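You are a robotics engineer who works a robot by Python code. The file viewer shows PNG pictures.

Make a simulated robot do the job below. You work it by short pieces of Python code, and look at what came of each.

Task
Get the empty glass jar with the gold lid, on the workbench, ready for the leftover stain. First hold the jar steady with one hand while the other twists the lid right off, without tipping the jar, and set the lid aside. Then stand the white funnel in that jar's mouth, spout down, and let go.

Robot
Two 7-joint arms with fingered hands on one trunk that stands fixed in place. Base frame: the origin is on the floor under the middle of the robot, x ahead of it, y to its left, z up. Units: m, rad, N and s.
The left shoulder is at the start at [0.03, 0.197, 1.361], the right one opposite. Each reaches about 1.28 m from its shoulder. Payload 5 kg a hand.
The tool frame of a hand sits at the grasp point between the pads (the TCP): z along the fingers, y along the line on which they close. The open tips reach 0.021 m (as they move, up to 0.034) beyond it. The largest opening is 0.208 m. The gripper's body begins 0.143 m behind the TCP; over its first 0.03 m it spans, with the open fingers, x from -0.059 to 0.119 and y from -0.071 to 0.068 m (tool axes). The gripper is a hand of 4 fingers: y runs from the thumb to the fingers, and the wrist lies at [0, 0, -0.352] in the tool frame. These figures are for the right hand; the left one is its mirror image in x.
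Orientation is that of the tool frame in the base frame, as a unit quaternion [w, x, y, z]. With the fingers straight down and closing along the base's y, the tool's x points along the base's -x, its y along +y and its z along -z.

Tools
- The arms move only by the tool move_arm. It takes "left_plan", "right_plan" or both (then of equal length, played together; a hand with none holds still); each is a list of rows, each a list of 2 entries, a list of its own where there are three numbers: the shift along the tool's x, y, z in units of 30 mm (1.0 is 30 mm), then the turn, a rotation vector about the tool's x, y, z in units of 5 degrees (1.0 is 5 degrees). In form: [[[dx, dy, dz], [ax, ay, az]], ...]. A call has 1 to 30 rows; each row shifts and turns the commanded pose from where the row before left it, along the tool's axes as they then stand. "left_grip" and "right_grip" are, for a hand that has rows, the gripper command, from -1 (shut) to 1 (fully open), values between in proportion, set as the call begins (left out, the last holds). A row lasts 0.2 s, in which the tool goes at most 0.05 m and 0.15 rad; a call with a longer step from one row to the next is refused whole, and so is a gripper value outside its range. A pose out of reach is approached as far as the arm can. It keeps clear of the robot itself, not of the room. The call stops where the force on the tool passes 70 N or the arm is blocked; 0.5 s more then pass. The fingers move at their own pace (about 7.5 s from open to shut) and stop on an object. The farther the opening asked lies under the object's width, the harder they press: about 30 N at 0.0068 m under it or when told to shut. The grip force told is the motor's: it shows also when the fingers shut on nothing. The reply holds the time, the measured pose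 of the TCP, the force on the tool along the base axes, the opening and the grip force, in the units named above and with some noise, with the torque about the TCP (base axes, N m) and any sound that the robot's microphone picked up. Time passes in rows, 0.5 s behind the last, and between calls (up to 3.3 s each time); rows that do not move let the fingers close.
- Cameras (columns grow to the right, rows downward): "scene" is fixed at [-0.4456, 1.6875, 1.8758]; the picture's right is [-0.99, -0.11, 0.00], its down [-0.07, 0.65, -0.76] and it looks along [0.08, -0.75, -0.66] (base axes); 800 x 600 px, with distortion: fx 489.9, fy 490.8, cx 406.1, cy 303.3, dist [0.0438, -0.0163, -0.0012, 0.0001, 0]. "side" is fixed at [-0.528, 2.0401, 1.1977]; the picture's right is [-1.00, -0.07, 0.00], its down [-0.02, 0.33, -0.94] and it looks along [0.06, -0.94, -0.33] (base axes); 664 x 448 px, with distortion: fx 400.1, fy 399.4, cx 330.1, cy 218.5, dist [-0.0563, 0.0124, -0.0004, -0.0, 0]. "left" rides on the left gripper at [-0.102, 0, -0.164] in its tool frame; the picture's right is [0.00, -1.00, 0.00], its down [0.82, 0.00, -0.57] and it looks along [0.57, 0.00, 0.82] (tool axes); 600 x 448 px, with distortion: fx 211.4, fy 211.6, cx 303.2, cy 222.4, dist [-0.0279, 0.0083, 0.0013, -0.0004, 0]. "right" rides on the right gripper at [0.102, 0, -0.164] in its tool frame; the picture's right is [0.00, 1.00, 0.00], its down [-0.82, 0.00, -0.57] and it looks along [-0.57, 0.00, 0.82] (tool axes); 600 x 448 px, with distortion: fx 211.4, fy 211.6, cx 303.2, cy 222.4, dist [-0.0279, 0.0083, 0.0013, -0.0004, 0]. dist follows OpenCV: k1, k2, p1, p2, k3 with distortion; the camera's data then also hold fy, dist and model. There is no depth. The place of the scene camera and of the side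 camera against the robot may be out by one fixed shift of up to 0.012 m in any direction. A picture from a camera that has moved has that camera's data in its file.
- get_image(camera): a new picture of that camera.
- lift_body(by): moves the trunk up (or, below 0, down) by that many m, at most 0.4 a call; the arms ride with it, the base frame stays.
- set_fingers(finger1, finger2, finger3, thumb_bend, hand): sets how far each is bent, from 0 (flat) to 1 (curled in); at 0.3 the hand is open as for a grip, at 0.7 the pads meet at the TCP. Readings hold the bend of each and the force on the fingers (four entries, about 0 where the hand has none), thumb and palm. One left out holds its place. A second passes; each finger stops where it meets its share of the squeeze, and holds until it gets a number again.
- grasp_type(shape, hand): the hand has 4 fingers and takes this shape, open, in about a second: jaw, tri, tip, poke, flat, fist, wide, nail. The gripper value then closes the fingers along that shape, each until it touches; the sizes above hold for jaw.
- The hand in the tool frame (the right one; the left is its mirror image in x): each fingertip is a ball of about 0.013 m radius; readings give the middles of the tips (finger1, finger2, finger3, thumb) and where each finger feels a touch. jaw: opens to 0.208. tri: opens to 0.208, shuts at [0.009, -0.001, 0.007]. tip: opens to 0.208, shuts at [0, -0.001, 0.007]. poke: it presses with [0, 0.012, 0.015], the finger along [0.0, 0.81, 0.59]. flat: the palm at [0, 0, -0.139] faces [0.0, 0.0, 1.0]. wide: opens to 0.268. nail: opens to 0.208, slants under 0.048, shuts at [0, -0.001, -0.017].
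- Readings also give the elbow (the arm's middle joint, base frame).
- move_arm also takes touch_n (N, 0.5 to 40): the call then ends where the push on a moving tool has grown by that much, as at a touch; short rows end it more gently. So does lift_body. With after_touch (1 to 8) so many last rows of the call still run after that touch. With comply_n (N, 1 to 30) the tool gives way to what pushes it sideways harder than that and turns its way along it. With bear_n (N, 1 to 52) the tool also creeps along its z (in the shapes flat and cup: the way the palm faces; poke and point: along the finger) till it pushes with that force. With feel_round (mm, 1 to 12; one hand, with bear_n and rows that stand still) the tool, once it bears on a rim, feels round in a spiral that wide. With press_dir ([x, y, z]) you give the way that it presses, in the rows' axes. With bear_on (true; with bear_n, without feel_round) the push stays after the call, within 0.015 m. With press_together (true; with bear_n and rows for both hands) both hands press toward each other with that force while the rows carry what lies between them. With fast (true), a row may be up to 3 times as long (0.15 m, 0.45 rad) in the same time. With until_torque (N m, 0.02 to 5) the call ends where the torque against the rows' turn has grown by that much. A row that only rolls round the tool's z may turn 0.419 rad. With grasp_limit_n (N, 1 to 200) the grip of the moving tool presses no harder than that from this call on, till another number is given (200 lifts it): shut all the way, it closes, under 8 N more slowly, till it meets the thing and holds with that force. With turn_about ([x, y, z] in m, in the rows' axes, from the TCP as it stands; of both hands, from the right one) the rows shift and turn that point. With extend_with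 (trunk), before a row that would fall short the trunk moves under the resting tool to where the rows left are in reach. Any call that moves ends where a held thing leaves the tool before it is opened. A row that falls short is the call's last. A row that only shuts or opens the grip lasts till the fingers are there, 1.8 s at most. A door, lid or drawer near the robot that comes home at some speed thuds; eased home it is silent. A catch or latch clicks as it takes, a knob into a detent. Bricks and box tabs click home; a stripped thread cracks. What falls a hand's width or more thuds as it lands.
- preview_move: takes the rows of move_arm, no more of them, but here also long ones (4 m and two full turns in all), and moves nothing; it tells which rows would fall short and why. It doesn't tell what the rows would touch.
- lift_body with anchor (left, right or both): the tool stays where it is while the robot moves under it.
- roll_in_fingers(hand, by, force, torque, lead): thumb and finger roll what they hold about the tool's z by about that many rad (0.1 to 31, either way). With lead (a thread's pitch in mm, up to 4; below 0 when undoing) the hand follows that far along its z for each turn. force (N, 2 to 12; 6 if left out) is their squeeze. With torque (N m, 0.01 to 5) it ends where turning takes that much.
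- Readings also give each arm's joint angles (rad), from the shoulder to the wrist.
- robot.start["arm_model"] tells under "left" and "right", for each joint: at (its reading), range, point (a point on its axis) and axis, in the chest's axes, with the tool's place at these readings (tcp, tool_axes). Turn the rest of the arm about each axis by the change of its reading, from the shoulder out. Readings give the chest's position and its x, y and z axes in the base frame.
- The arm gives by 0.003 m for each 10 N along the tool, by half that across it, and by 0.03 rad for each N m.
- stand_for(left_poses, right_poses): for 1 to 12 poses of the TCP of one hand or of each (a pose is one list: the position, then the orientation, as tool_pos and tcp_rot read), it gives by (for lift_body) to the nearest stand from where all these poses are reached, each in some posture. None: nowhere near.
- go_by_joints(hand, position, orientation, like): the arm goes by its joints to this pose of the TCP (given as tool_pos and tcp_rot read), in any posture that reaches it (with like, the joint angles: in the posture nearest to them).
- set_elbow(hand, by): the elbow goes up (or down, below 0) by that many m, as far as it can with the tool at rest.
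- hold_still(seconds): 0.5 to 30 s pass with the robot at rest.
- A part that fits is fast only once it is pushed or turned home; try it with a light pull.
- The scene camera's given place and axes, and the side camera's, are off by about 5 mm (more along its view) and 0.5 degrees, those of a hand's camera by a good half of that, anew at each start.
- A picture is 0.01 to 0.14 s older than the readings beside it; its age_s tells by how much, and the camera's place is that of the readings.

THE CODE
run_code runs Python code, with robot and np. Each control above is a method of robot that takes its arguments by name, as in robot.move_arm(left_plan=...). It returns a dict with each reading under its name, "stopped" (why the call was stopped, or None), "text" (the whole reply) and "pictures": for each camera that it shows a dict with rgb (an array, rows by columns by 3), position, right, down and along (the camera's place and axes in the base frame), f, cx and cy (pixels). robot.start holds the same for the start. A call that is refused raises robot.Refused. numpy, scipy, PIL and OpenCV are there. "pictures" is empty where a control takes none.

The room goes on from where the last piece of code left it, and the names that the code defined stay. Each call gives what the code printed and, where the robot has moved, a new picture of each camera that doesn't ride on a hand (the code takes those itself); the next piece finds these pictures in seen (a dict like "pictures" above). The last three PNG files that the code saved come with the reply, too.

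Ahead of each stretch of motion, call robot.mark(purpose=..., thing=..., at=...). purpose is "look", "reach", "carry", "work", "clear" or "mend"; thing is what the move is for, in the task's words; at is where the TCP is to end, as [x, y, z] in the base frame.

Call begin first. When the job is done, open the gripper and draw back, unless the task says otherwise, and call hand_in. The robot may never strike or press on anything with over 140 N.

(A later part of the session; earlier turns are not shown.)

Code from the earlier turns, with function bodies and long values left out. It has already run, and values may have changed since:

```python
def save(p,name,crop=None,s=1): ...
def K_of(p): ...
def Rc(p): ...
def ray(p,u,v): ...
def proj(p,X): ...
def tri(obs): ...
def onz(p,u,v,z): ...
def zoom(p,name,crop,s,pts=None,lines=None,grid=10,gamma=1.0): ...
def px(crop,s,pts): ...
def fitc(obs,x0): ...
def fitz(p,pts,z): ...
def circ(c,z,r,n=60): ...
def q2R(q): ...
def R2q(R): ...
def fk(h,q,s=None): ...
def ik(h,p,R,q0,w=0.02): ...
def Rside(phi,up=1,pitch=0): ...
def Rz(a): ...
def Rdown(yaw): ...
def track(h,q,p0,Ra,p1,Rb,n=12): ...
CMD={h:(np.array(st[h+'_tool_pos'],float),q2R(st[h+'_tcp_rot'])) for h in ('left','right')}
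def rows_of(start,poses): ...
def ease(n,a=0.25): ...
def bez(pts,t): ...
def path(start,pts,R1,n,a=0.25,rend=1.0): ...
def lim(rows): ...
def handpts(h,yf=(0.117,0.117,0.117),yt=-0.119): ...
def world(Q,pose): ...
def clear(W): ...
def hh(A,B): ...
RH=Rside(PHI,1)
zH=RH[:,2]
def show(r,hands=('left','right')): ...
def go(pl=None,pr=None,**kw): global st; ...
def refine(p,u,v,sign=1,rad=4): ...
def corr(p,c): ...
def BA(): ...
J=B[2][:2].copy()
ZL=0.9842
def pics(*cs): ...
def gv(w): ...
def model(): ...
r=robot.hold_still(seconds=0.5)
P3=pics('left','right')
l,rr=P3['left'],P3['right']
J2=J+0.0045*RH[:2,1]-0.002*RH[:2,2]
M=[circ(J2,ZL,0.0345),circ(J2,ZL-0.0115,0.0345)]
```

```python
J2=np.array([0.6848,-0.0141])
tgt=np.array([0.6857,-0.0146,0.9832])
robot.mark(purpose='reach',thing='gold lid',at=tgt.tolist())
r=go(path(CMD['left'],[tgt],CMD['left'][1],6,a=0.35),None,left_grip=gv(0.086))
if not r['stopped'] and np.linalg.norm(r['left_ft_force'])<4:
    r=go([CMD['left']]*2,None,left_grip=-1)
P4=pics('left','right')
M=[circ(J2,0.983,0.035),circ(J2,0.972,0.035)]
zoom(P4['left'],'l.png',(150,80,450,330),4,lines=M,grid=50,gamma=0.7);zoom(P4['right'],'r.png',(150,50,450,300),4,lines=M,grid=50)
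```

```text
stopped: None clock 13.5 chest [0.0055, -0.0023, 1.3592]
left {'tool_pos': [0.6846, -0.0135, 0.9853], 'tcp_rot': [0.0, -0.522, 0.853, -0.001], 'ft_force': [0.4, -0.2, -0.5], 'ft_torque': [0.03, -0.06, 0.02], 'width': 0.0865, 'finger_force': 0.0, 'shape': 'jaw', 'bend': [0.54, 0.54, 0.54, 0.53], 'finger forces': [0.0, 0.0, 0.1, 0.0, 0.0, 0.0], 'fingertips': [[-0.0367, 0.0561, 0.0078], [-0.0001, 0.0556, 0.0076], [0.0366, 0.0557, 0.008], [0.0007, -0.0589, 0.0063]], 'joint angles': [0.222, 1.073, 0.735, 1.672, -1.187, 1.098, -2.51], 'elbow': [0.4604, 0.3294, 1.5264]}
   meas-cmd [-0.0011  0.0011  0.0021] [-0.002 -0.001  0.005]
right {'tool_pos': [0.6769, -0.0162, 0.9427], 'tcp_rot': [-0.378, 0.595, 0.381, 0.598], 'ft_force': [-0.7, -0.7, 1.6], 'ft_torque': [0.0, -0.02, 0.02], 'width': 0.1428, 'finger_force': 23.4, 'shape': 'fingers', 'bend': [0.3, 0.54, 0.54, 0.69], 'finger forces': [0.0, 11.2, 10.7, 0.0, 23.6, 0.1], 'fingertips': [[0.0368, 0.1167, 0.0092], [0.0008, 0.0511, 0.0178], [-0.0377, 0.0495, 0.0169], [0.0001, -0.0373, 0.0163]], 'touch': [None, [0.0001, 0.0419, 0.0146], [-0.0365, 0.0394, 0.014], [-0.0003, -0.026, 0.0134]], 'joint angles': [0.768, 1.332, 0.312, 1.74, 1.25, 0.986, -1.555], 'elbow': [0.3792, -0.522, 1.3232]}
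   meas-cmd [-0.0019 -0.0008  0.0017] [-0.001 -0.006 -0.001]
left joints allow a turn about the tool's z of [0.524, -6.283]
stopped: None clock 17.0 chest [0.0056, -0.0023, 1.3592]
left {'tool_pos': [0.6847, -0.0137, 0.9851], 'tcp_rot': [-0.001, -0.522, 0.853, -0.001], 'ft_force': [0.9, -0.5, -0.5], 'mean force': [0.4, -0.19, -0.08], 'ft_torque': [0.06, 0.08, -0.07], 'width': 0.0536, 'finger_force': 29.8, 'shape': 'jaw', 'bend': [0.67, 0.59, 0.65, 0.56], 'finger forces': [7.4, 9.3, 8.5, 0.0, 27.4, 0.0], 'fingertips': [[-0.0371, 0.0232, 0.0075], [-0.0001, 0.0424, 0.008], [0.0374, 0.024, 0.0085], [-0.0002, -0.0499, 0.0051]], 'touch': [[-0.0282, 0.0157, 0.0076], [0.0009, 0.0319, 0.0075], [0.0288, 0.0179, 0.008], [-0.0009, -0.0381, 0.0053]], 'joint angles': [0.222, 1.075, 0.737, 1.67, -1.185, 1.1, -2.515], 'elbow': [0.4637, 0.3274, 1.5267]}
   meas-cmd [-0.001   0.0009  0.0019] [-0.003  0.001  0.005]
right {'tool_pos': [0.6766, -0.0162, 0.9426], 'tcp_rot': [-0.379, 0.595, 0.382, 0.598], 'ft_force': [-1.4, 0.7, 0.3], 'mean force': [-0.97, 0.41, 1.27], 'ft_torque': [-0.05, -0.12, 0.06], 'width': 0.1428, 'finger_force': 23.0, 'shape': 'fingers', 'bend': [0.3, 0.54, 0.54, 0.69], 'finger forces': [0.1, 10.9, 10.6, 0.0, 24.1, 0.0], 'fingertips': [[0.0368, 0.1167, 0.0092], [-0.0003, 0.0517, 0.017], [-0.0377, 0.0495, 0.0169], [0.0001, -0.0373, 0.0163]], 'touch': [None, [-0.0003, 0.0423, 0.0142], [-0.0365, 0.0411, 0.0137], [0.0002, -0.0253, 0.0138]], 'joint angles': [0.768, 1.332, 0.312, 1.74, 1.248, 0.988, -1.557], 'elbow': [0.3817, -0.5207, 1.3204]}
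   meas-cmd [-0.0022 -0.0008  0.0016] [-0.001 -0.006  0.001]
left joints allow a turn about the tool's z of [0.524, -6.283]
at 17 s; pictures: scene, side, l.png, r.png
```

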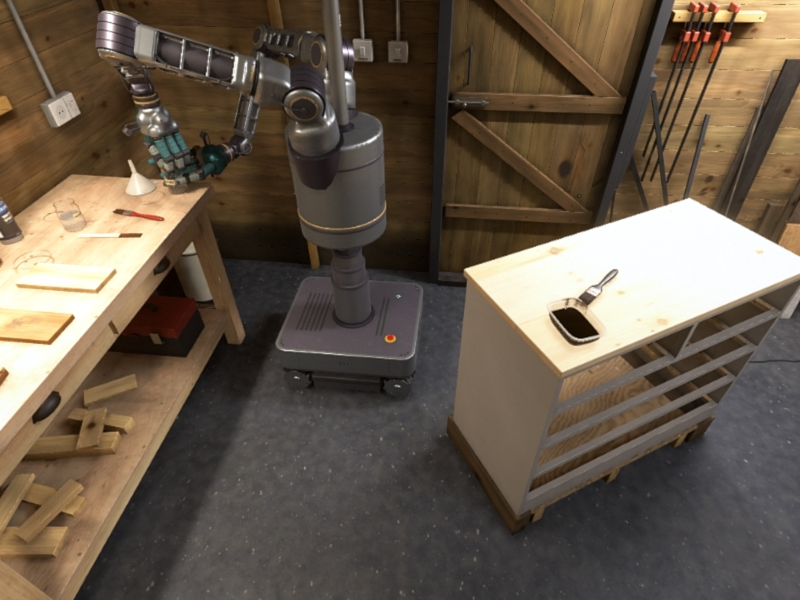

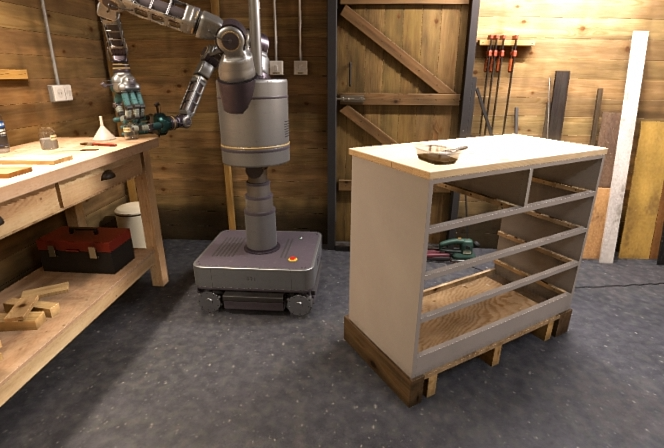

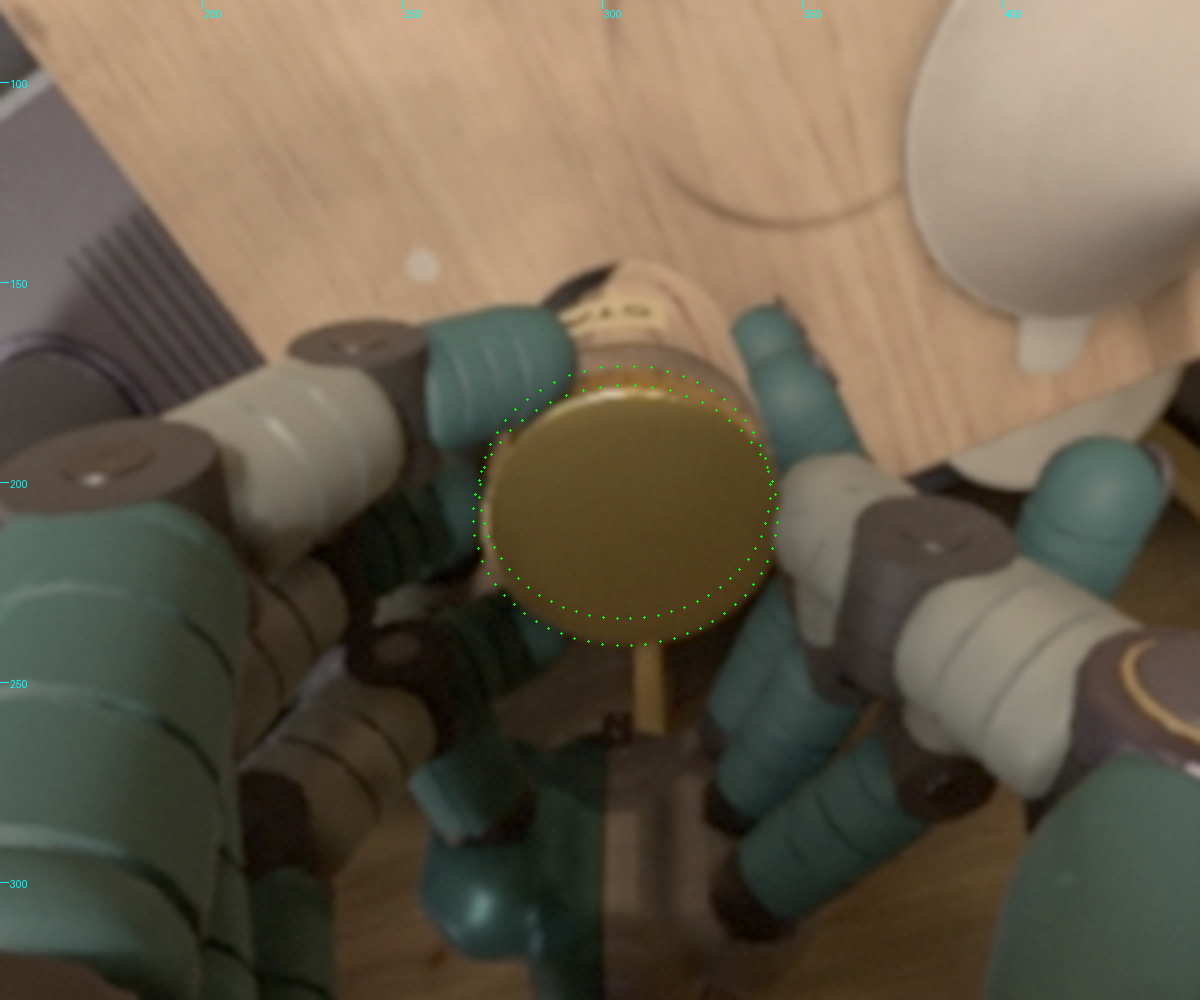

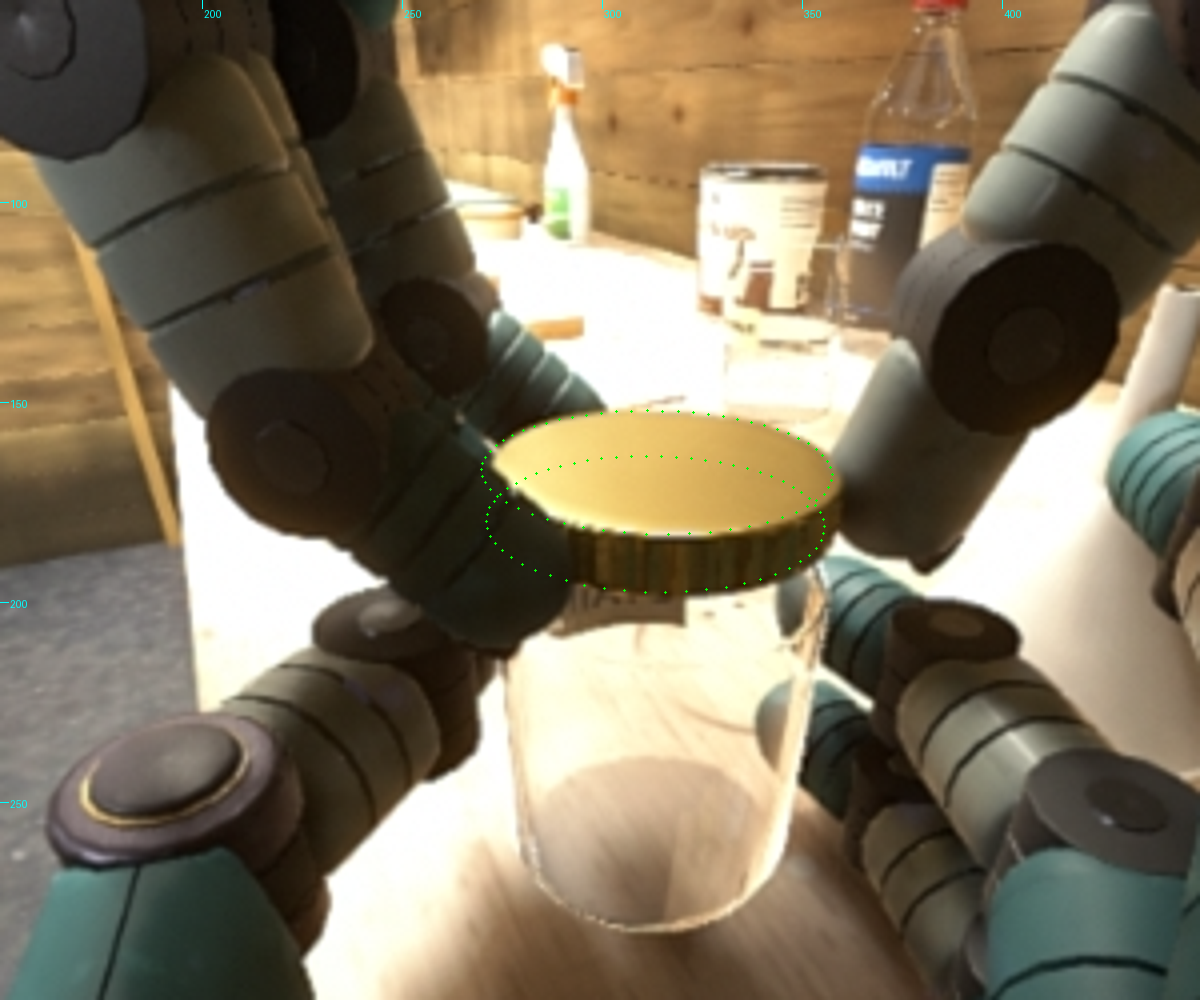

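```python
cl=np.array([0,-0.0028,0])
def twist(angs,dz):
    p,R=CMD['left'];c=p+R@cl
    return [(c+[0,0,z]-Rz(a)@R@cl,Rz(a)@R) for a,z in zip(angs,dz)]
robot.mark(purpose='work',thing='gold lid',at=CMD['left'][0].tolist())
angs=np.cumsum([0.06,0.1,0.12,0.12,0.1])
r=go(twist(angs,angs*0.003/6.28),None)
P5=pics('left','right')
zoom(P5['left'],'l.png',(150,80,450,330),4,lines=M,grid=50,gamma=0.7);zoom(P5['right'],'r.png',(150,50,450,300),4,lines=M,grid=50)
```

```text
stopped: None clock 18.4 chest [0.0058, -0.0024, 1.3589]
left {'tool_pos': [0.6812, -0.0205, 0.9869], 'tcp_rot': [0.006, 0.71, -0.704, 0.002], 'ft_force': [-0.2, -10.2, -0.8], 'ft_torque': [-0.3, 0.28, -0.63], 'width': 0.053, 'finger_force': 29.9, 'shape': 'jaw', 'bend': [0.67, 0.59, 0.65, 0.56], 'finger forces': [7.5, 9.9, 12.9, 0.0, 28.2, 0.0], 'fingertips': [[-0.0373, 0.0209, 0.0076], [-0.0001, 0.0424, 0.008], [0.0374, 0.024, 0.0085], [-0.0005, -0.0507, 0.0055]], 'touch': [[-0.0282, 0.0149, 0.0078], [0.0009, 0.031, 0.0078], [0.0297, 0.0181, 0.0084], [-0.0004, -0.0389, 0.0049]], 'joint angles': [0.183, 1.051, 0.686, 1.67, -1.133, 1.059, -2.049], 'elbow': [0.4573, 0.3179, 1.5375]}
   meas-cmd [-0.0042 -0.0046  0.0035] [-0.011  0.006 -0.014]
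right {'tool_pos': [0.6773, -0.0101, 0.9418], 'tcp_rot': [-0.384, 0.588, 0.39, 0.595], 'ft_force': [0.0, 9.8, 0.1], 'ft_torque': [-0.11, -0.32, 0.67], 'width': 0.1356, 'finger_force': 19.6, 'shape': 'fingers', 'bend': [0.3, 0.54, 0.55, 0.7], 'finger forces': [0.1, 12.3, 8.2, 0.0, 17.8, 0.0], 'fingertips': [[0.0368, 0.1167, 0.0092], [-0.0003, 0.0504, 0.0174], [-0.0365, 0.0477, 0.0177], [-0.0002, -0.0288, 0.0144]], 'touch': [None, [0.0012, 0.0447, 0.0082], [-0.0368, 0.0426, 0.0064], [0.0004, -0.0206, 0.0031]], 'joint angles': [0.754, 1.333, 0.307, 1.726, 1.229, 0.995, -1.539], 'elbow': [0.3836, -0.5166, 1.3221]}
   meas-cmd [-0.0015  0.0053  0.0008] [-0.002 -0.013  0.024]
left joints allow a turn about the tool's z of [1.047, -6.283]
at 18 s; pictures: scene, side, l.png, r.png
```

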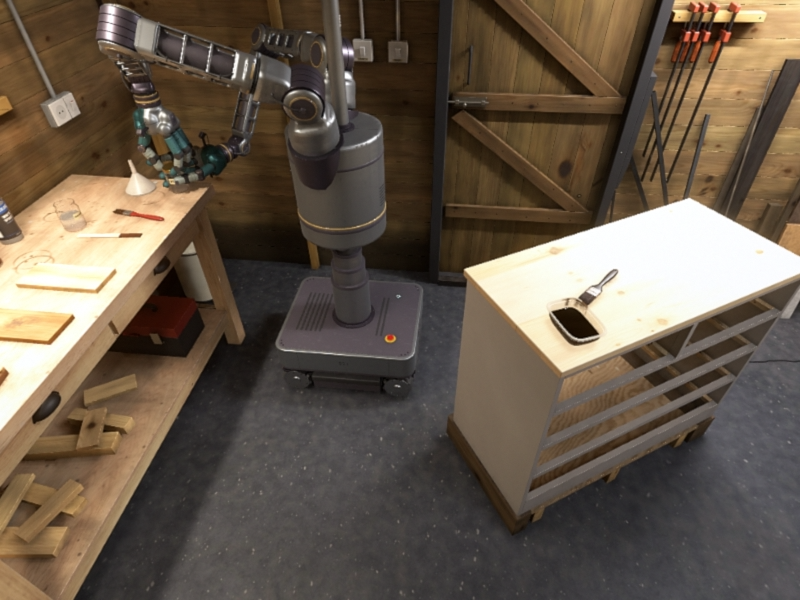

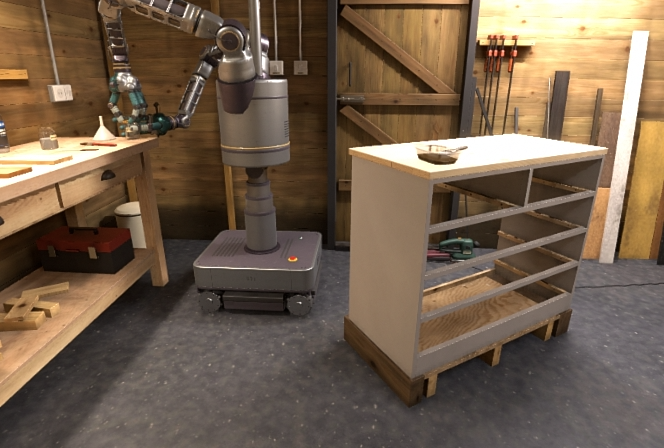

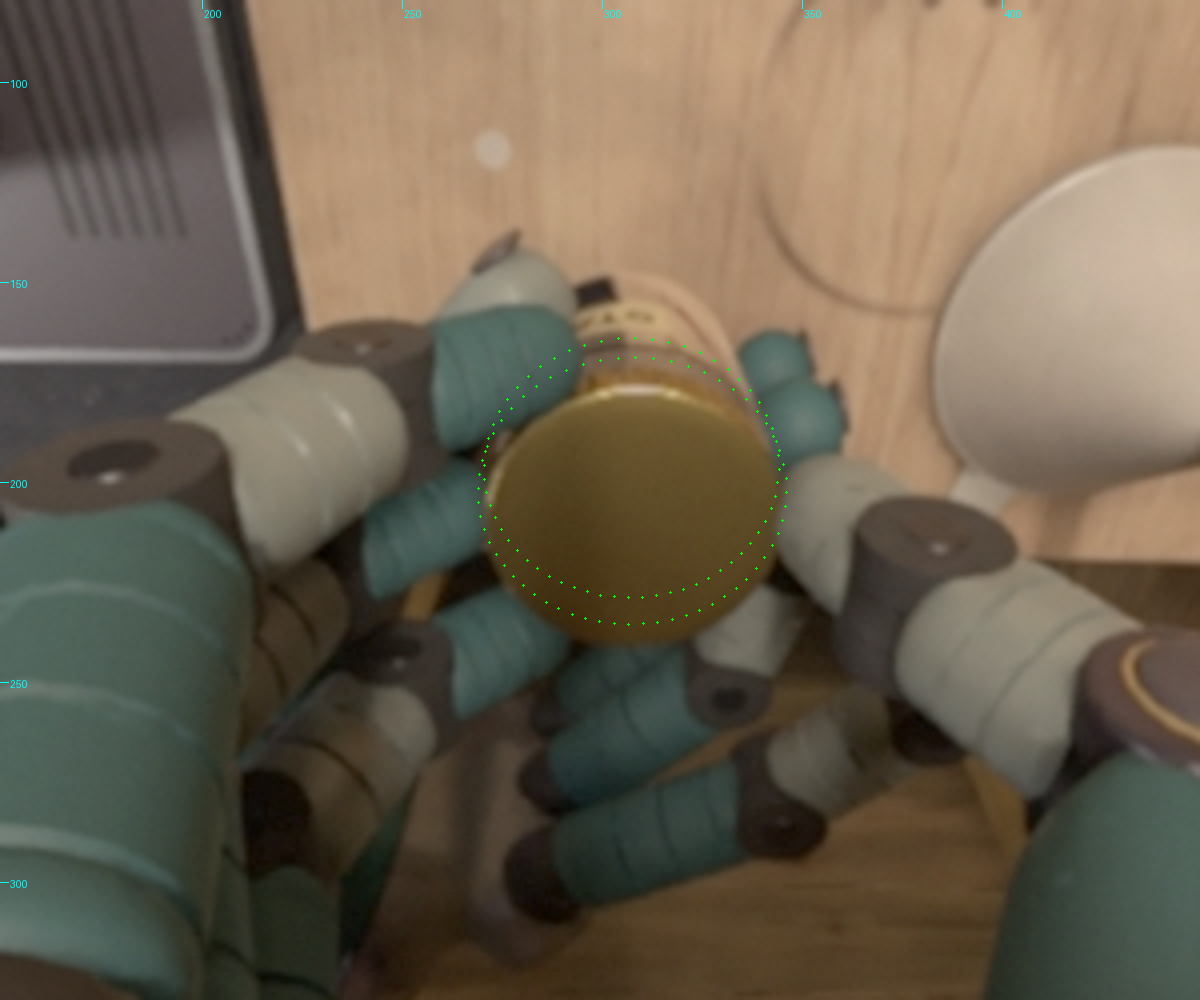

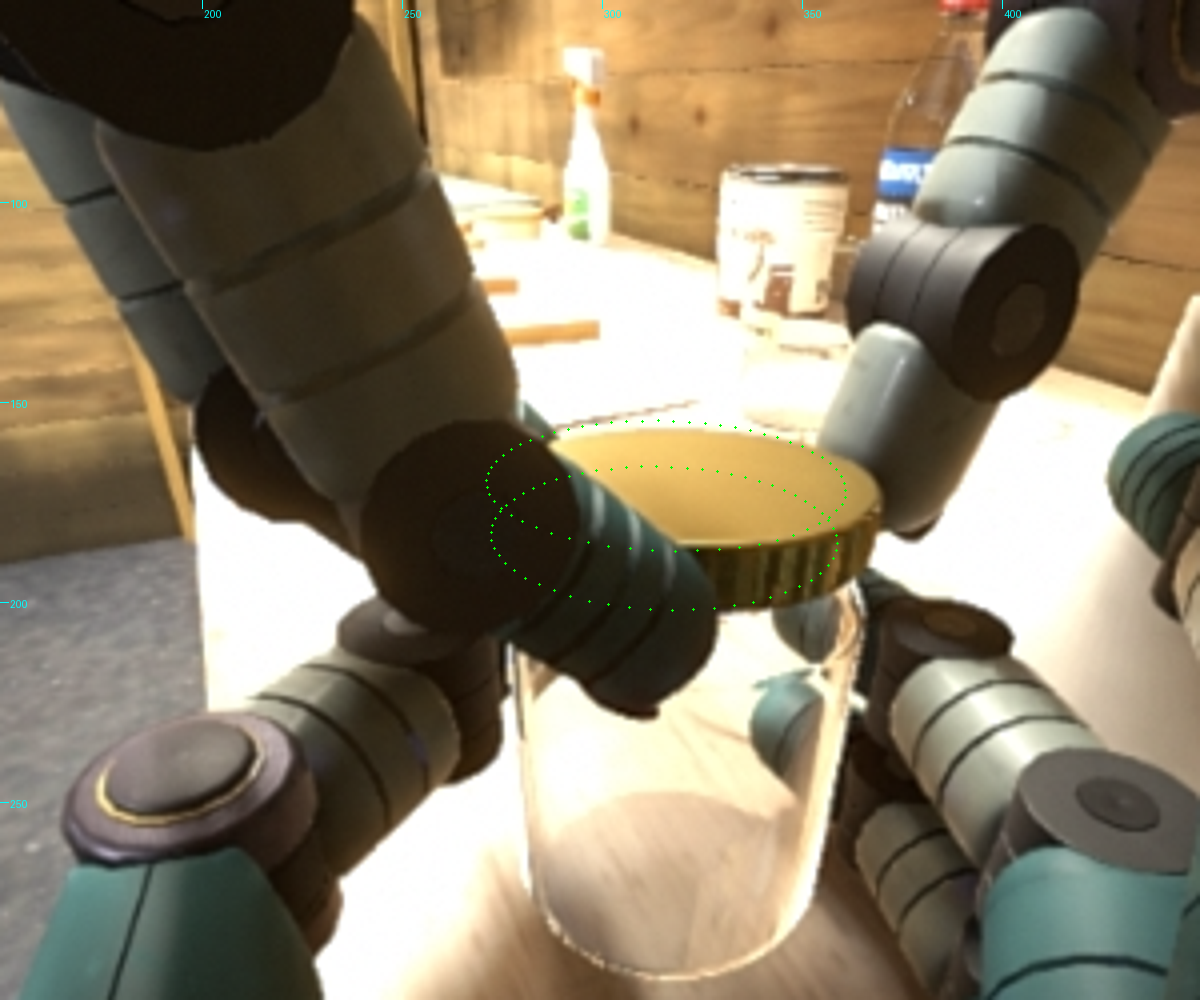

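```python
J3=np.array([0.6872,-0.0150])
hold2=np.r_[J3+[0.002,0.0008],0.9405]-0.0155*zH-0.003*RH[:,1]
robot.mark(purpose='mend',thing='empty glass jar with the gold lid',at=hold2.tolist())
r=robot.set_fingers(finger2=0.49,finger3=0.49,thumb_bend=0.55,hand='right');st=r;show(r)
```

```text
stopped: None clock 19.7 chest [0.0057, -0.0024, 1.3589]
left {'tool_pos': [0.6835, -0.0143, 0.9848], 'tcp_rot': [-0.001, 0.716, -0.698, 0.0], 'ft_force': [0.0, -0.3, 0.6], 'mean force': [0.05, -3.05, 0.02], 'ft_torque': [0.02, -0.02, -0.01], 'width': 0.0524, 'finger_force': 30.0, 'shape': 'jaw', 'bend': [0.67, 0.59, 0.66, 0.56], 'finger forces': [10.3, 9.5, 10.9, 0.1, 26.6, 0.0], 'fingertips': [[-0.0373, 0.0209, 0.0076], [-0.0001, 0.0424, 0.008], [0.0374, 0.024, 0.0085], [-0.0005, -0.0507, 0.0055]], 'touch': [[-0.0269, 0.0158, 0.0078], [0.0009, 0.0326, 0.008], [0.0303, 0.0186, 0.0077], [-0.0012, -0.0392, 0.0049]], 'joint angles': [0.18, 1.045, 0.675, 1.674, -1.141, 1.059, -2.026], 'elbow': [0.4592, 0.3163, 1.5438]}
   meas-cmd [-0.0019  0.0016  0.0014] [ 0.001 -0.001  0.003]
right {'tool_pos': [0.678, -0.0152, 0.9417], 'tcp_rot': [-0.379, 0.596, 0.381, 0.597], 'ft_force': [0.0, -0.2, 0.6], 'mean force': [-0.16, 2.93, 0.03], 'ft_torque': [0.0, -0.02, -0.01], 'width': 0.1621, 'finger_force': 0.0, 'shape': 'fingers', 'bend': [0.3, 0.46, 0.47, 0.55], 'finger forces': [0.0, 0.0, 0.1, 0.1, 0.0, 0.0], 'fingertips': [[0.0368, 0.1167, 0.0092], [0.0007, 0.0735, 0.0127], [-0.0362, 0.071, 0.0134], [0.0001, -0.0555, 0.0067]], 'joint angles': [0.768, 1.33, 0.312, 1.742, 1.251, 0.986, -1.555], 'elbow': [0.3817, -0.523, 1.3209]}
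   meas-cmd [-0.0008  0.0002  0.0007] [-0.002 -0.003 -0.   ]
at 20 s; pictures: scene, side
```

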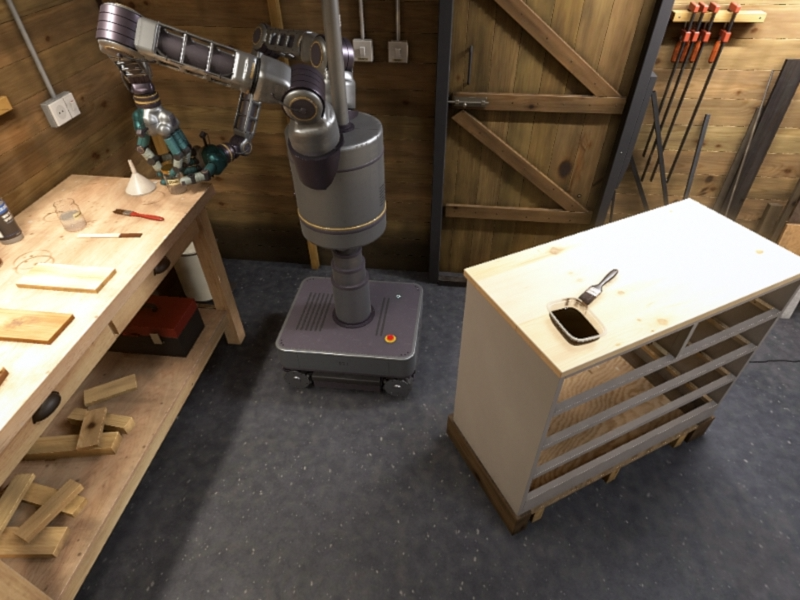

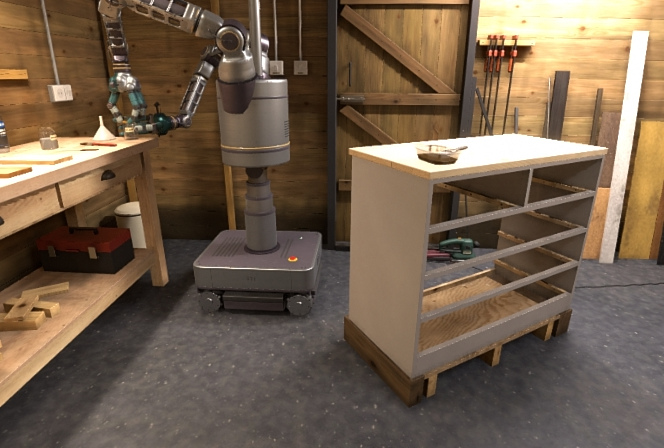

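```python
J3=np.array([0.6870,-0.0148])
hold2=np.r_[J3+[0.0014,0.0003],0.9405]-0.0095*zH-0.002*RH[:,1]
print(hold2-CMD['right'][0])
robot.mark(purpose='mend',thing='empty glass jar with the gold lid',at=hold2.tolist())
angs=-np.cumsum([0.11,0.14,0.14,0.11])
r=go(twist(angs,angs*0.003/6.28),path(CMD['right'],[hold2],RH,4,a=0))
c=np.array(r['left_tool_pos'])+q2R(r['left_tcp_rot'])@np.array([0,-0.0033,0])
print('jar in right tool',q2R(r['right_tcp_rot']).T@(c-np.array(r['right_tool_pos'])))
r=robot.set_fingers(finger2=0.7,finger3=0.7,thumb_bend=0.73,hand='right');st=r;show(r)
P6=pics('left','right')
M=[circ(J3,0.983,0.035),circ(J3,0.972,0.035)]
zoom(P6['left'],'l.png',(150,80,450,330),4,lines=M,grid=50,gamma=0.7);zoom(P6['right'],'r.png',(150,50,450,300),4,lines=M,grid=50)
```

```text
[ 0.0038 -0.0069 -0.0005]
stopped: None clock 21.0 chest [0.0058, -0.0024, 1.3589]
left {'tool_pos': [0.683, -0.0139, 0.9855], 'tcp_rot': [0.0, -0.519, 0.855, 0.002], 'ft_force': [0.5, 0.8, 0.0], 'ft_torque': [-0.06, 0.0, -0.01], 'width': 0.0524, 'finger_force': 30.0, 'shape': 'jaw', 'bend': [0.67, 0.59, 0.65, 0.56], 'finger forces': [10.3, 9.3, 10.8, 0.1, 26.6, 0.1], 'fingertips': [[-0.0373, 0.0209, 0.0076], [-0.0001, 0.0424, 0.008], [0.0374, 0.024, 0.0085], [-0.0005, -0.0507, 0.0055]], 'touch': [[-0.0284, 0.0162, 0.0078], [0.0009, 0.0318, 0.0079], [0.0294, 0.018, 0.0082], [-0.001, -0.0397, 0.0053]], 'joint angles': [0.213, 1.07, 0.726, 1.67, -1.178, 1.098, -2.519], 'elbow': [0.4599, 0.3246, 1.5303]}
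   meas-cmd [-0.0027  0.0007  0.0023] [ 0.003  0.002 -0.002]
right {'tool_pos': [0.6817, -0.0217, 0.9418], 'tcp_rot': [-0.381, 0.596, 0.381, 0.596], 'ft_force': [-0.9, -0.5, 0.9], 'ft_torque': [0.0, 0.03, -0.04], 'width': 0.1605, 'finger_force': 0.0, 'shape': 'fingers', 'bend': [0.3, 0.49, 0.49, 0.55], 'finger forces': [0.0, 0.0, 0.1, 0.0, 0.0, 0.0], 'fingertips': [[0.0368, 0.1167, 0.0092], [0.0002, 0.0683, 0.0091], [-0.0365, 0.0673, 0.0087], [0.0003, -0.0545, 0.0058]], 'joint angles': [0.768, 1.326, 0.307, 1.728, 1.241, 0.997, -1.534], 'elbow': [0.3784, -0.5212, 1.3236]}
   meas-cmd [-0.0009  0.0006  0.0013] [0.    0.    0.003]
left joints allow a turn about the tool's z of [0.524, -6.283]
right joints allow a turn about the tool's z of [4.538, -2.793]
jar in right tool [0.0437 0.0012 0.0075]
stopped: None clock 22.0 chest [0.0058, -0.0024, 1.3589]
left {'tool_pos': [0.6878, -0.0128, 0.9859], 'tcp_rot': [0.003, -0.522, 0.853, -0.001], 'ft_force': [7.6, -1.6, 0.2], 'mean force': [5.18, -0.74, 0.06], 'ft_torque': [0.04, -0.27, 0.15], 'width': 0.0526, 'finger_force': 30.2, 'shape': 'jaw', 'bend': [0.67, 0.59, 0.66, 0.56], 'finger forces': [10.0, 8.6, 9.5, 0.0, 31.1, 0.1], 'fingertips': [[-0.0373, 0.0209, 0.0076], [-0.0001, 0.0424, 0.008], [0.037, 0.0246, 0.0078], [-0.0005, -0.0507, 0.0055]], 'touch': [[-0.0284, 0.0144, 0.0081], [0.0014, 0.0316, 0.0078], [0.0297, 0.0172, 0.008], [-0.0015, -0.0392, 0.0057]], 'joint angles': [0.213, 1.068, 0.724, 1.672, -1.185, 1.091, -2.508], 'elbow': [0.4628, 0.3275, 1.5299]}
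   meas-cmd [0.0021 0.0018 0.0027] [ 0.001 -0.006  0.005]
right {'tool_pos': [0.6784, -0.0212, 0.9417], 'tcp_rot': [-0.379, 0.595, 0.381, 0.597], 'ft_force': [-8.9, 1.9, -0.2], 'mean force': [-4.72, 0.85, -0.17], 'ft_torque': [-0.08, -0.1, -0.04], 'width': 0.1446, 'finger_force': 15.1, 'shape': 'fingers', 'bend': [0.3, 0.53, 0.53, 0.64], 'finger forces': [0.1, 6.0, 5.6, 0.0, 18.9, 0.0], 'fingertips': [[0.0368, 0.1167, 0.0092], [0.0004, 0.055, 0.0139], [-0.0374, 0.054, 0.0141], [0.0001, -0.039, 0.0096]], 'touch': [None, [0.0009, 0.0443, 0.0134], [-0.0373, 0.0448, 0.0146], [-0.0004, -0.0266, 0.0077]], 'joint angles': [0.77, 1.328, 0.307, 1.731, 1.239, 0.995, -1.541], 'elbow': [0.3817, -0.5253, 1.3232]}
   meas-cmd [-0.0042  0.0011  0.0012] [-0.001 -0.004  0.001]
at 22 s; pictures: scene, side, l.png, r.png
```

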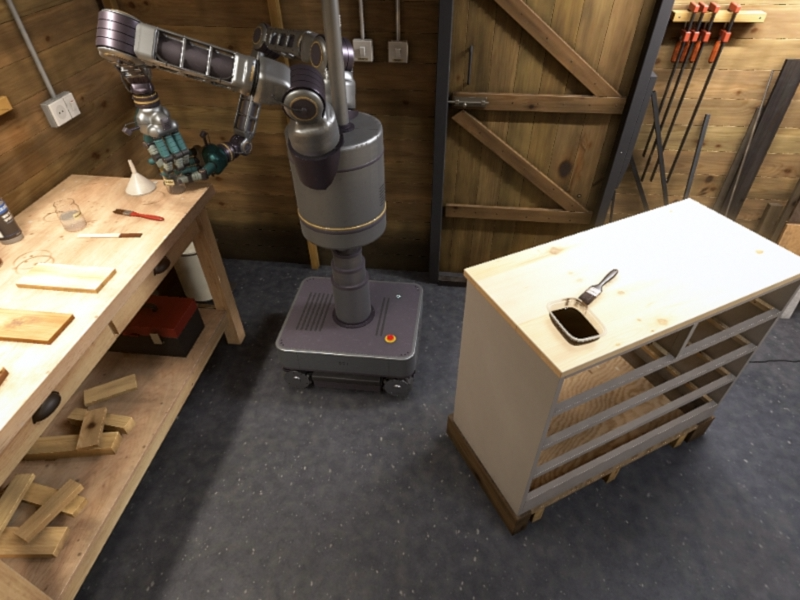

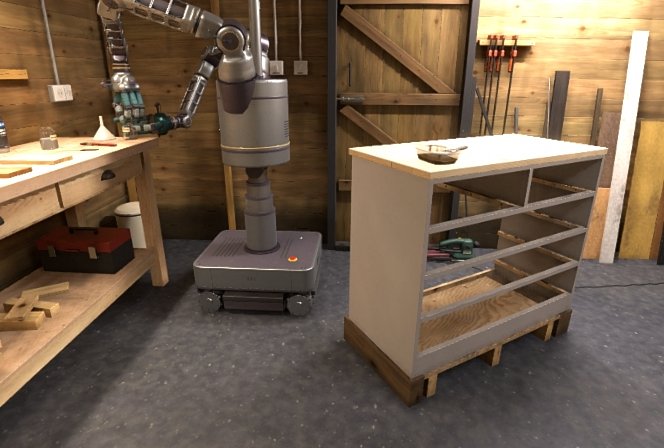

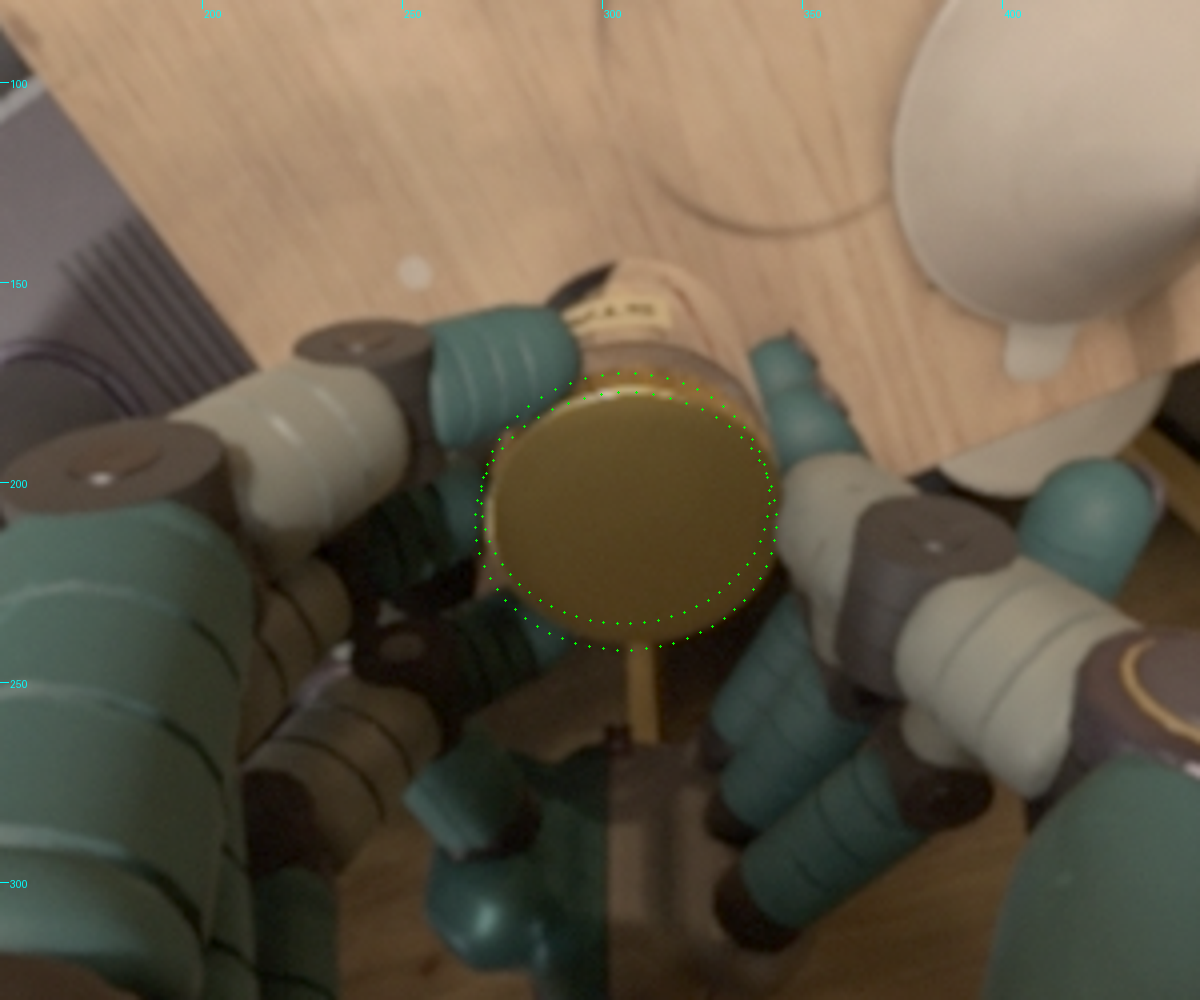

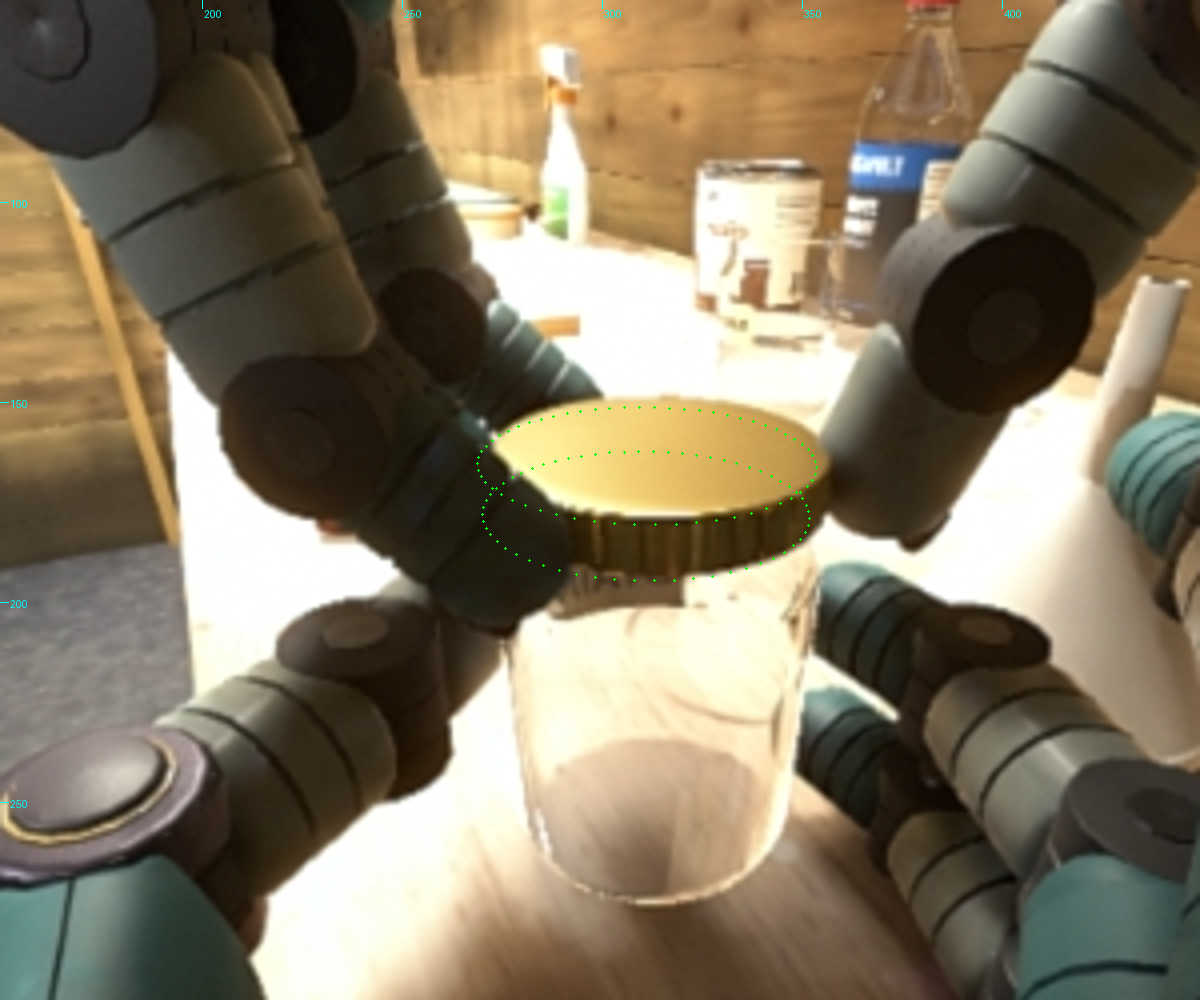

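```python
hold3=hold2+np.array([-0.0085,0.0005,0])
robot.mark(purpose='mend',thing='empty glass jar with the gold lid',at=hold3.tolist())
r=go(None,path(CMD['right'],[hold3],RH,3,a=0))
def jar_in_right(r):
    c=np.array(r['left_tool_pos'])+q2R(r['left_tcp_rot'])@np.array([0,-0.0035,0])
    print('lid centre',c,'in right tool',q2R(r['right_tcp_rot']).T@(c-np.array(r['right_tool_pos'])))
jar_in_right(r)
```

```text
stopped: None clock 22.9 chest [0.0056, -0.0025, 1.3589]
left {'tool_pos': [0.6832, -0.0135, 0.9855], 'tcp_rot': [0.0, -0.523, 0.853, 0.001], 'ft_force': [-0.3, -0.1, -0.2], 'ft_torque': [0.0, -0.07, 0.17], 'width': 0.0522, 'finger_force': 30.2, 'shape': 'jaw', 'bend': [0.67, 0.59, 0.66, 0.56], 'finger forces': [10.0, 9.7, 11.8, 0.0, 27.8, 0.0], 'fingertips': [[-0.0373, 0.0209, 0.0076], [0.0001, 0.0417, 0.0091], [0.037, 0.0246, 0.0078], [-0.0005, -0.0507, 0.0055]], 'touch': [[-0.0282, 0.0169, 0.0077], [0.0009, 0.0326, 0.0089], [0.0302, 0.0175, 0.0084], [-0.001, -0.0389, 0.005]], 'joint angles': [0.213, 1.068, 0.724, 1.674, -1.18, 1.094, -2.508], 'elbow': [0.4628, 0.3275, 1.5299]}
   meas-cmd [-0.0025  0.0011  0.0023] [0.002 0.001 0.007]
right {'tool_pos': [0.6727, -0.0217, 0.9421], 'tcp_rot': [-0.379, 0.597, 0.379, 0.597], 'ft_force': [-0.3, 1.1, 0.4], 'ft_torque': [-0.04, 0.1, -0.14], 'width': 0.144, 'finger_force': 15.2, 'shape': 'fingers', 'bend': [0.3, 0.53, 0.53, 0.64], 'finger forces': [0.0, 7.3, 7.4, 0.1, 14.9, 0.1], 'fingertips': [[0.0368, 0.1167, 0.0092], [0.0, 0.0559, 0.0135], [-0.0365, 0.0555, 0.0142], [0.0006, -0.0375, 0.0096]], 'touch': [None, [0.0, 0.0451, 0.0141], [-0.0369, 0.0446, 0.0133], [-0.0003, -0.0257, 0.008]], 'joint angles': [0.78, 1.325, 0.309, 1.752, 1.248, 0.99, -1.557], 'elbow': [0.3748, -0.5288, 1.3188]}
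   meas-cmd [-0.0014  0.0001  0.0016] [-0.    -0.    -0.003]
right joints allow a turn about the tool's z of [4.538, -2.967]
lid centre [ 0.6863 -0.0151  0.9855] in right tool [0.0434 0.0095 0.0118]
at 23 s; pictures: scene, side
```

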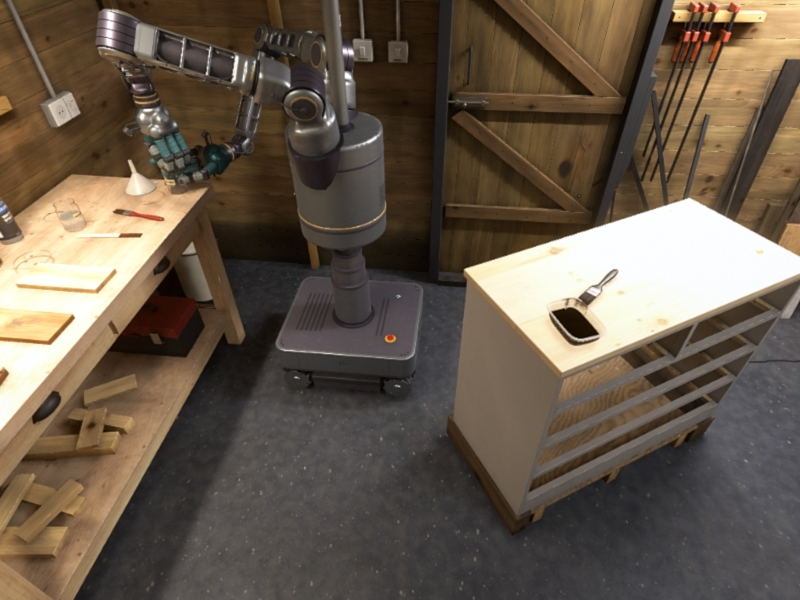

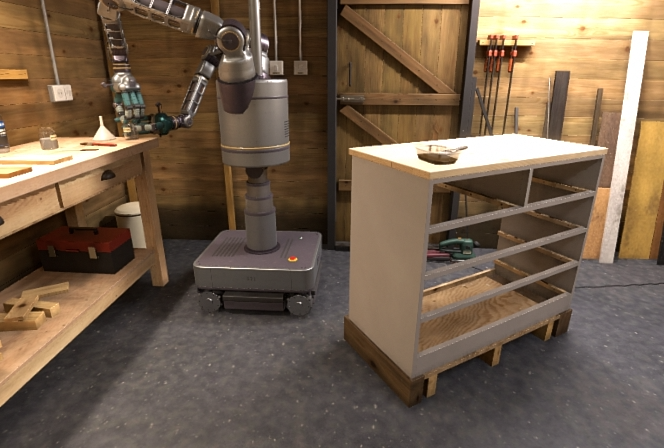

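```python
r=robot.set_fingers(finger2=0.78,finger3=0.78,thumb_bend=0.78,hand='right');st=r;show(r);jar_in_right(r)
```

```text
stopped: None clock 23.8 chest [0.0057, -0.0024, 1.3589]
left {'tool_pos': [0.6831, -0.0139, 0.985], 'tcp_rot': [0.001, -0.524, 0.852, 0.0], 'ft_force': [2.0, -2.1, 0.5], 'mean force': [1.34, -1.31, 0.13], 'ft_torque': [0.02, -0.06, 0.31], 'width': 0.0522, 'finger_force': 29.9, 'shape': 'jaw', 'bend': [0.67, 0.59, 0.66, 0.56], 'finger forces': [9.5, 9.2, 11.8, 0.1, 28.4, 0.0], 'fingertips': [[-0.0373, 0.0209, 0.0076], [-0.0001, 0.0419, 0.0086], [0.037, 0.0246, 0.0078], [-0.0005, -0.0507, 0.0055]], 'touch': [[-0.0283, 0.0162, 0.0077], [0.001, 0.0319, 0.0091], [0.0303, 0.0169, 0.0084], [-0.0005, -0.0395, 0.0051]], 'joint angles': [0.211, 1.068, 0.724, 1.67, -1.178, 1.094, -2.505], 'elbow': [0.4628, 0.3275, 1.5299]}
   meas-cmd [-0.0026  0.0007  0.0018] [ 0.001 -0.002  0.01 ]
right {'tool_pos': [0.6725, -0.0213, 0.9421], 'tcp_rot': [-0.377, 0.598, 0.378, 0.597], 'ft_force': [-1.3, 2.2, -0.5], 'mean force': [-1.6, 1.18, -0.04], 'ft_torque': [-0.1, -0.01, -0.31], 'width': 0.1421, 'finger_force': 24.2, 'shape': 'fingers', 'bend': [0.3, 0.52, 0.53, 0.64], 'finger forces': [0.0, 11.7, 11.4, 0.0, 25.6, 0.0], 'fingertips': [[0.0368, 0.1167, 0.0092], [0.0, 0.0559, 0.0135], [-0.0379, 0.0557, 0.014], [-0.0003, -0.0355, 0.0083]], 'touch': [None, [-0.0002, 0.0466, 0.0155], [-0.0366, 0.0463, 0.0152], [-0.0004, -0.0247, 0.0073]], 'joint angles': [0.782, 1.325, 0.311, 1.754, 1.251, 0.986, -1.562], 'elbow': [0.3748, -0.5288, 1.3188]}
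   meas-cmd [-0.0016  0.0005  0.0016] [-0.002  0.    -0.008]
lid centre [ 0.6862 -0.0155  0.985 ] in right tool [0.0429 0.0099 0.0111]
at 24 s; pictures: scene, side
```

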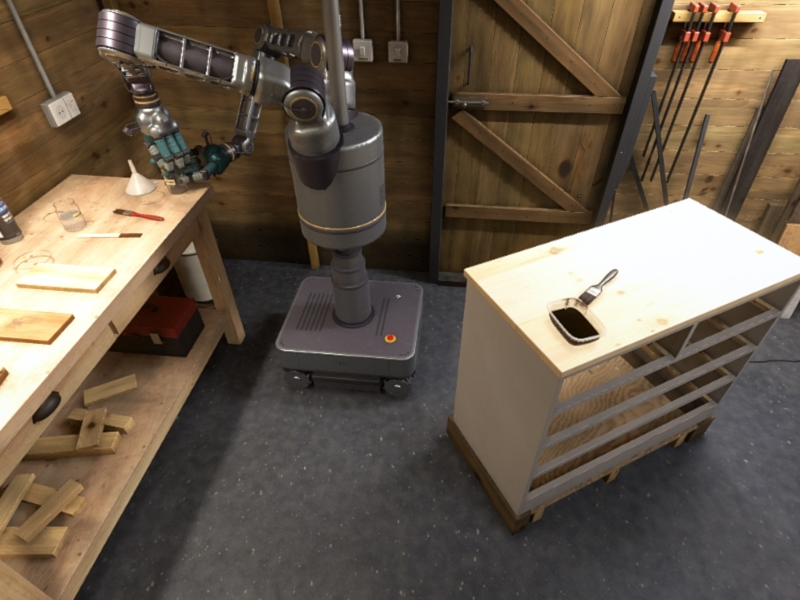

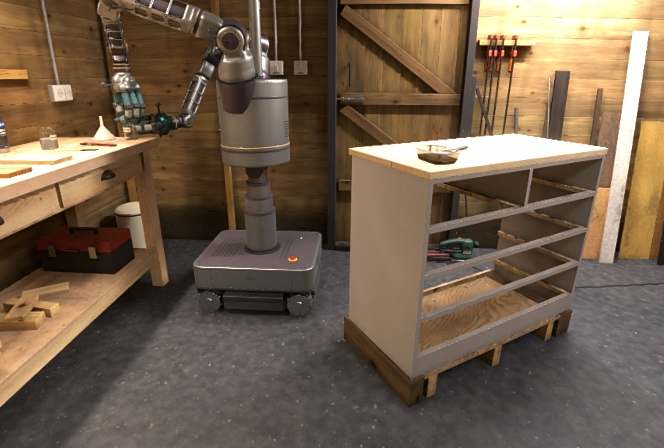

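```python
cl=np.array([0,-0.0036,0])
P6=pics('left','right')
robot.mark(purpose='work',thing='gold lid',at=CMD['left'][0].tolist())
angs=np.cumsum([0.06,0.09,0.1,0.1,0.1])
r=go(twist(angs,angs*0.001/6.28),None);jar_in_right(r)
P7=pics('left','right')
zoom(P7['left'],'l.png',(150,80,450,330),4,lines=M,grid=50,gamma=0.7);zoom(P7['right'],'r.png',(150,50,450,300),4,lines=M,grid=50)
```

```text
stopped: None clock 25.2 chest [0.0057, -0.0025, 1.3594]
left {'tool_pos': [0.6849, -0.0138, 0.9856], 'tcp_rot': [0.003, -0.685, 0.729, 0.0], 'ft_force': [4.0, 2.3, -0.5], 'ft_torque': [-0.02, 0.05, -1.19], 'width': 0.0524, 'finger_force': 30.3, 'shape': 'jaw', 'bend': [0.67, 0.59, 0.65, 0.56], 'finger forces': [14.6, 10.0, 9.4, 0.0, 32.4, 0.0], 'fingertips': [[-0.0368, 0.0193, 0.0081], [-0.0001, 0.0419, 0.0086], [0.0372, 0.0243, 0.008], [0.0, -0.0508, 0.0055]], 'touch': [[-0.0278, 0.0149, 0.0079], [0.0015, 0.0328, 0.0093], [0.0298, 0.0181, 0.0078], [-0.0023, -0.0388, 0.0049]], 'joint angles': [0.182, 1.051, 0.679, 1.67, -1.145, 1.065, -2.112], 'elbow': [0.4596, 0.3173, 1.5407]}
   meas-cmd [-0.0004  0.0024  0.0023] [ 0.004 -0.004 -0.035]
right {'tool_pos': [0.6696, -0.0211, 0.9422], 'tcp_rot': [-0.389, 0.586, 0.391, 0.594], 'ft_force': [-4.1, -2.2, -0.7], 'ft_torque': [0.16, -0.33, 1.21], 'width': 0.1376, 'finger_force': 29.2, 'shape': 'fingers', 'bend': [0.3, 0.51, 0.52, 0.64], 'finger forces': [0.0, 13.7, 13.2, 0.0, 30.4, 0.1], 'fingertips': [[0.0368, 0.1167, 0.0092], [-0.0003, 0.0581, 0.0146], [-0.037, 0.0586, 0.0156], [-0.0002, -0.0304, 0.0057]], 'touch': [None, [0.0001, 0.0507, 0.0141], [-0.0373, 0.0478, 0.0145], [0.0003, -0.0203, 0.007]], 'joint angles': [0.763, 1.328, 0.293, 1.717, 1.199, 1.023, -1.515], 'elbow': [0.3788, -0.5228, 1.3255]}
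   meas-cmd [-0.0045  0.0007  0.0017] [ 0.004 -0.011  0.034]
left joints allow a turn about the tool's z of [0.873, -6.283]
lid centre [ 0.6884 -0.014   0.9856] in right tool [0.0432 0.0149 0.0142]
at 25 s; pictures: scene, side, l.png, r.png
```

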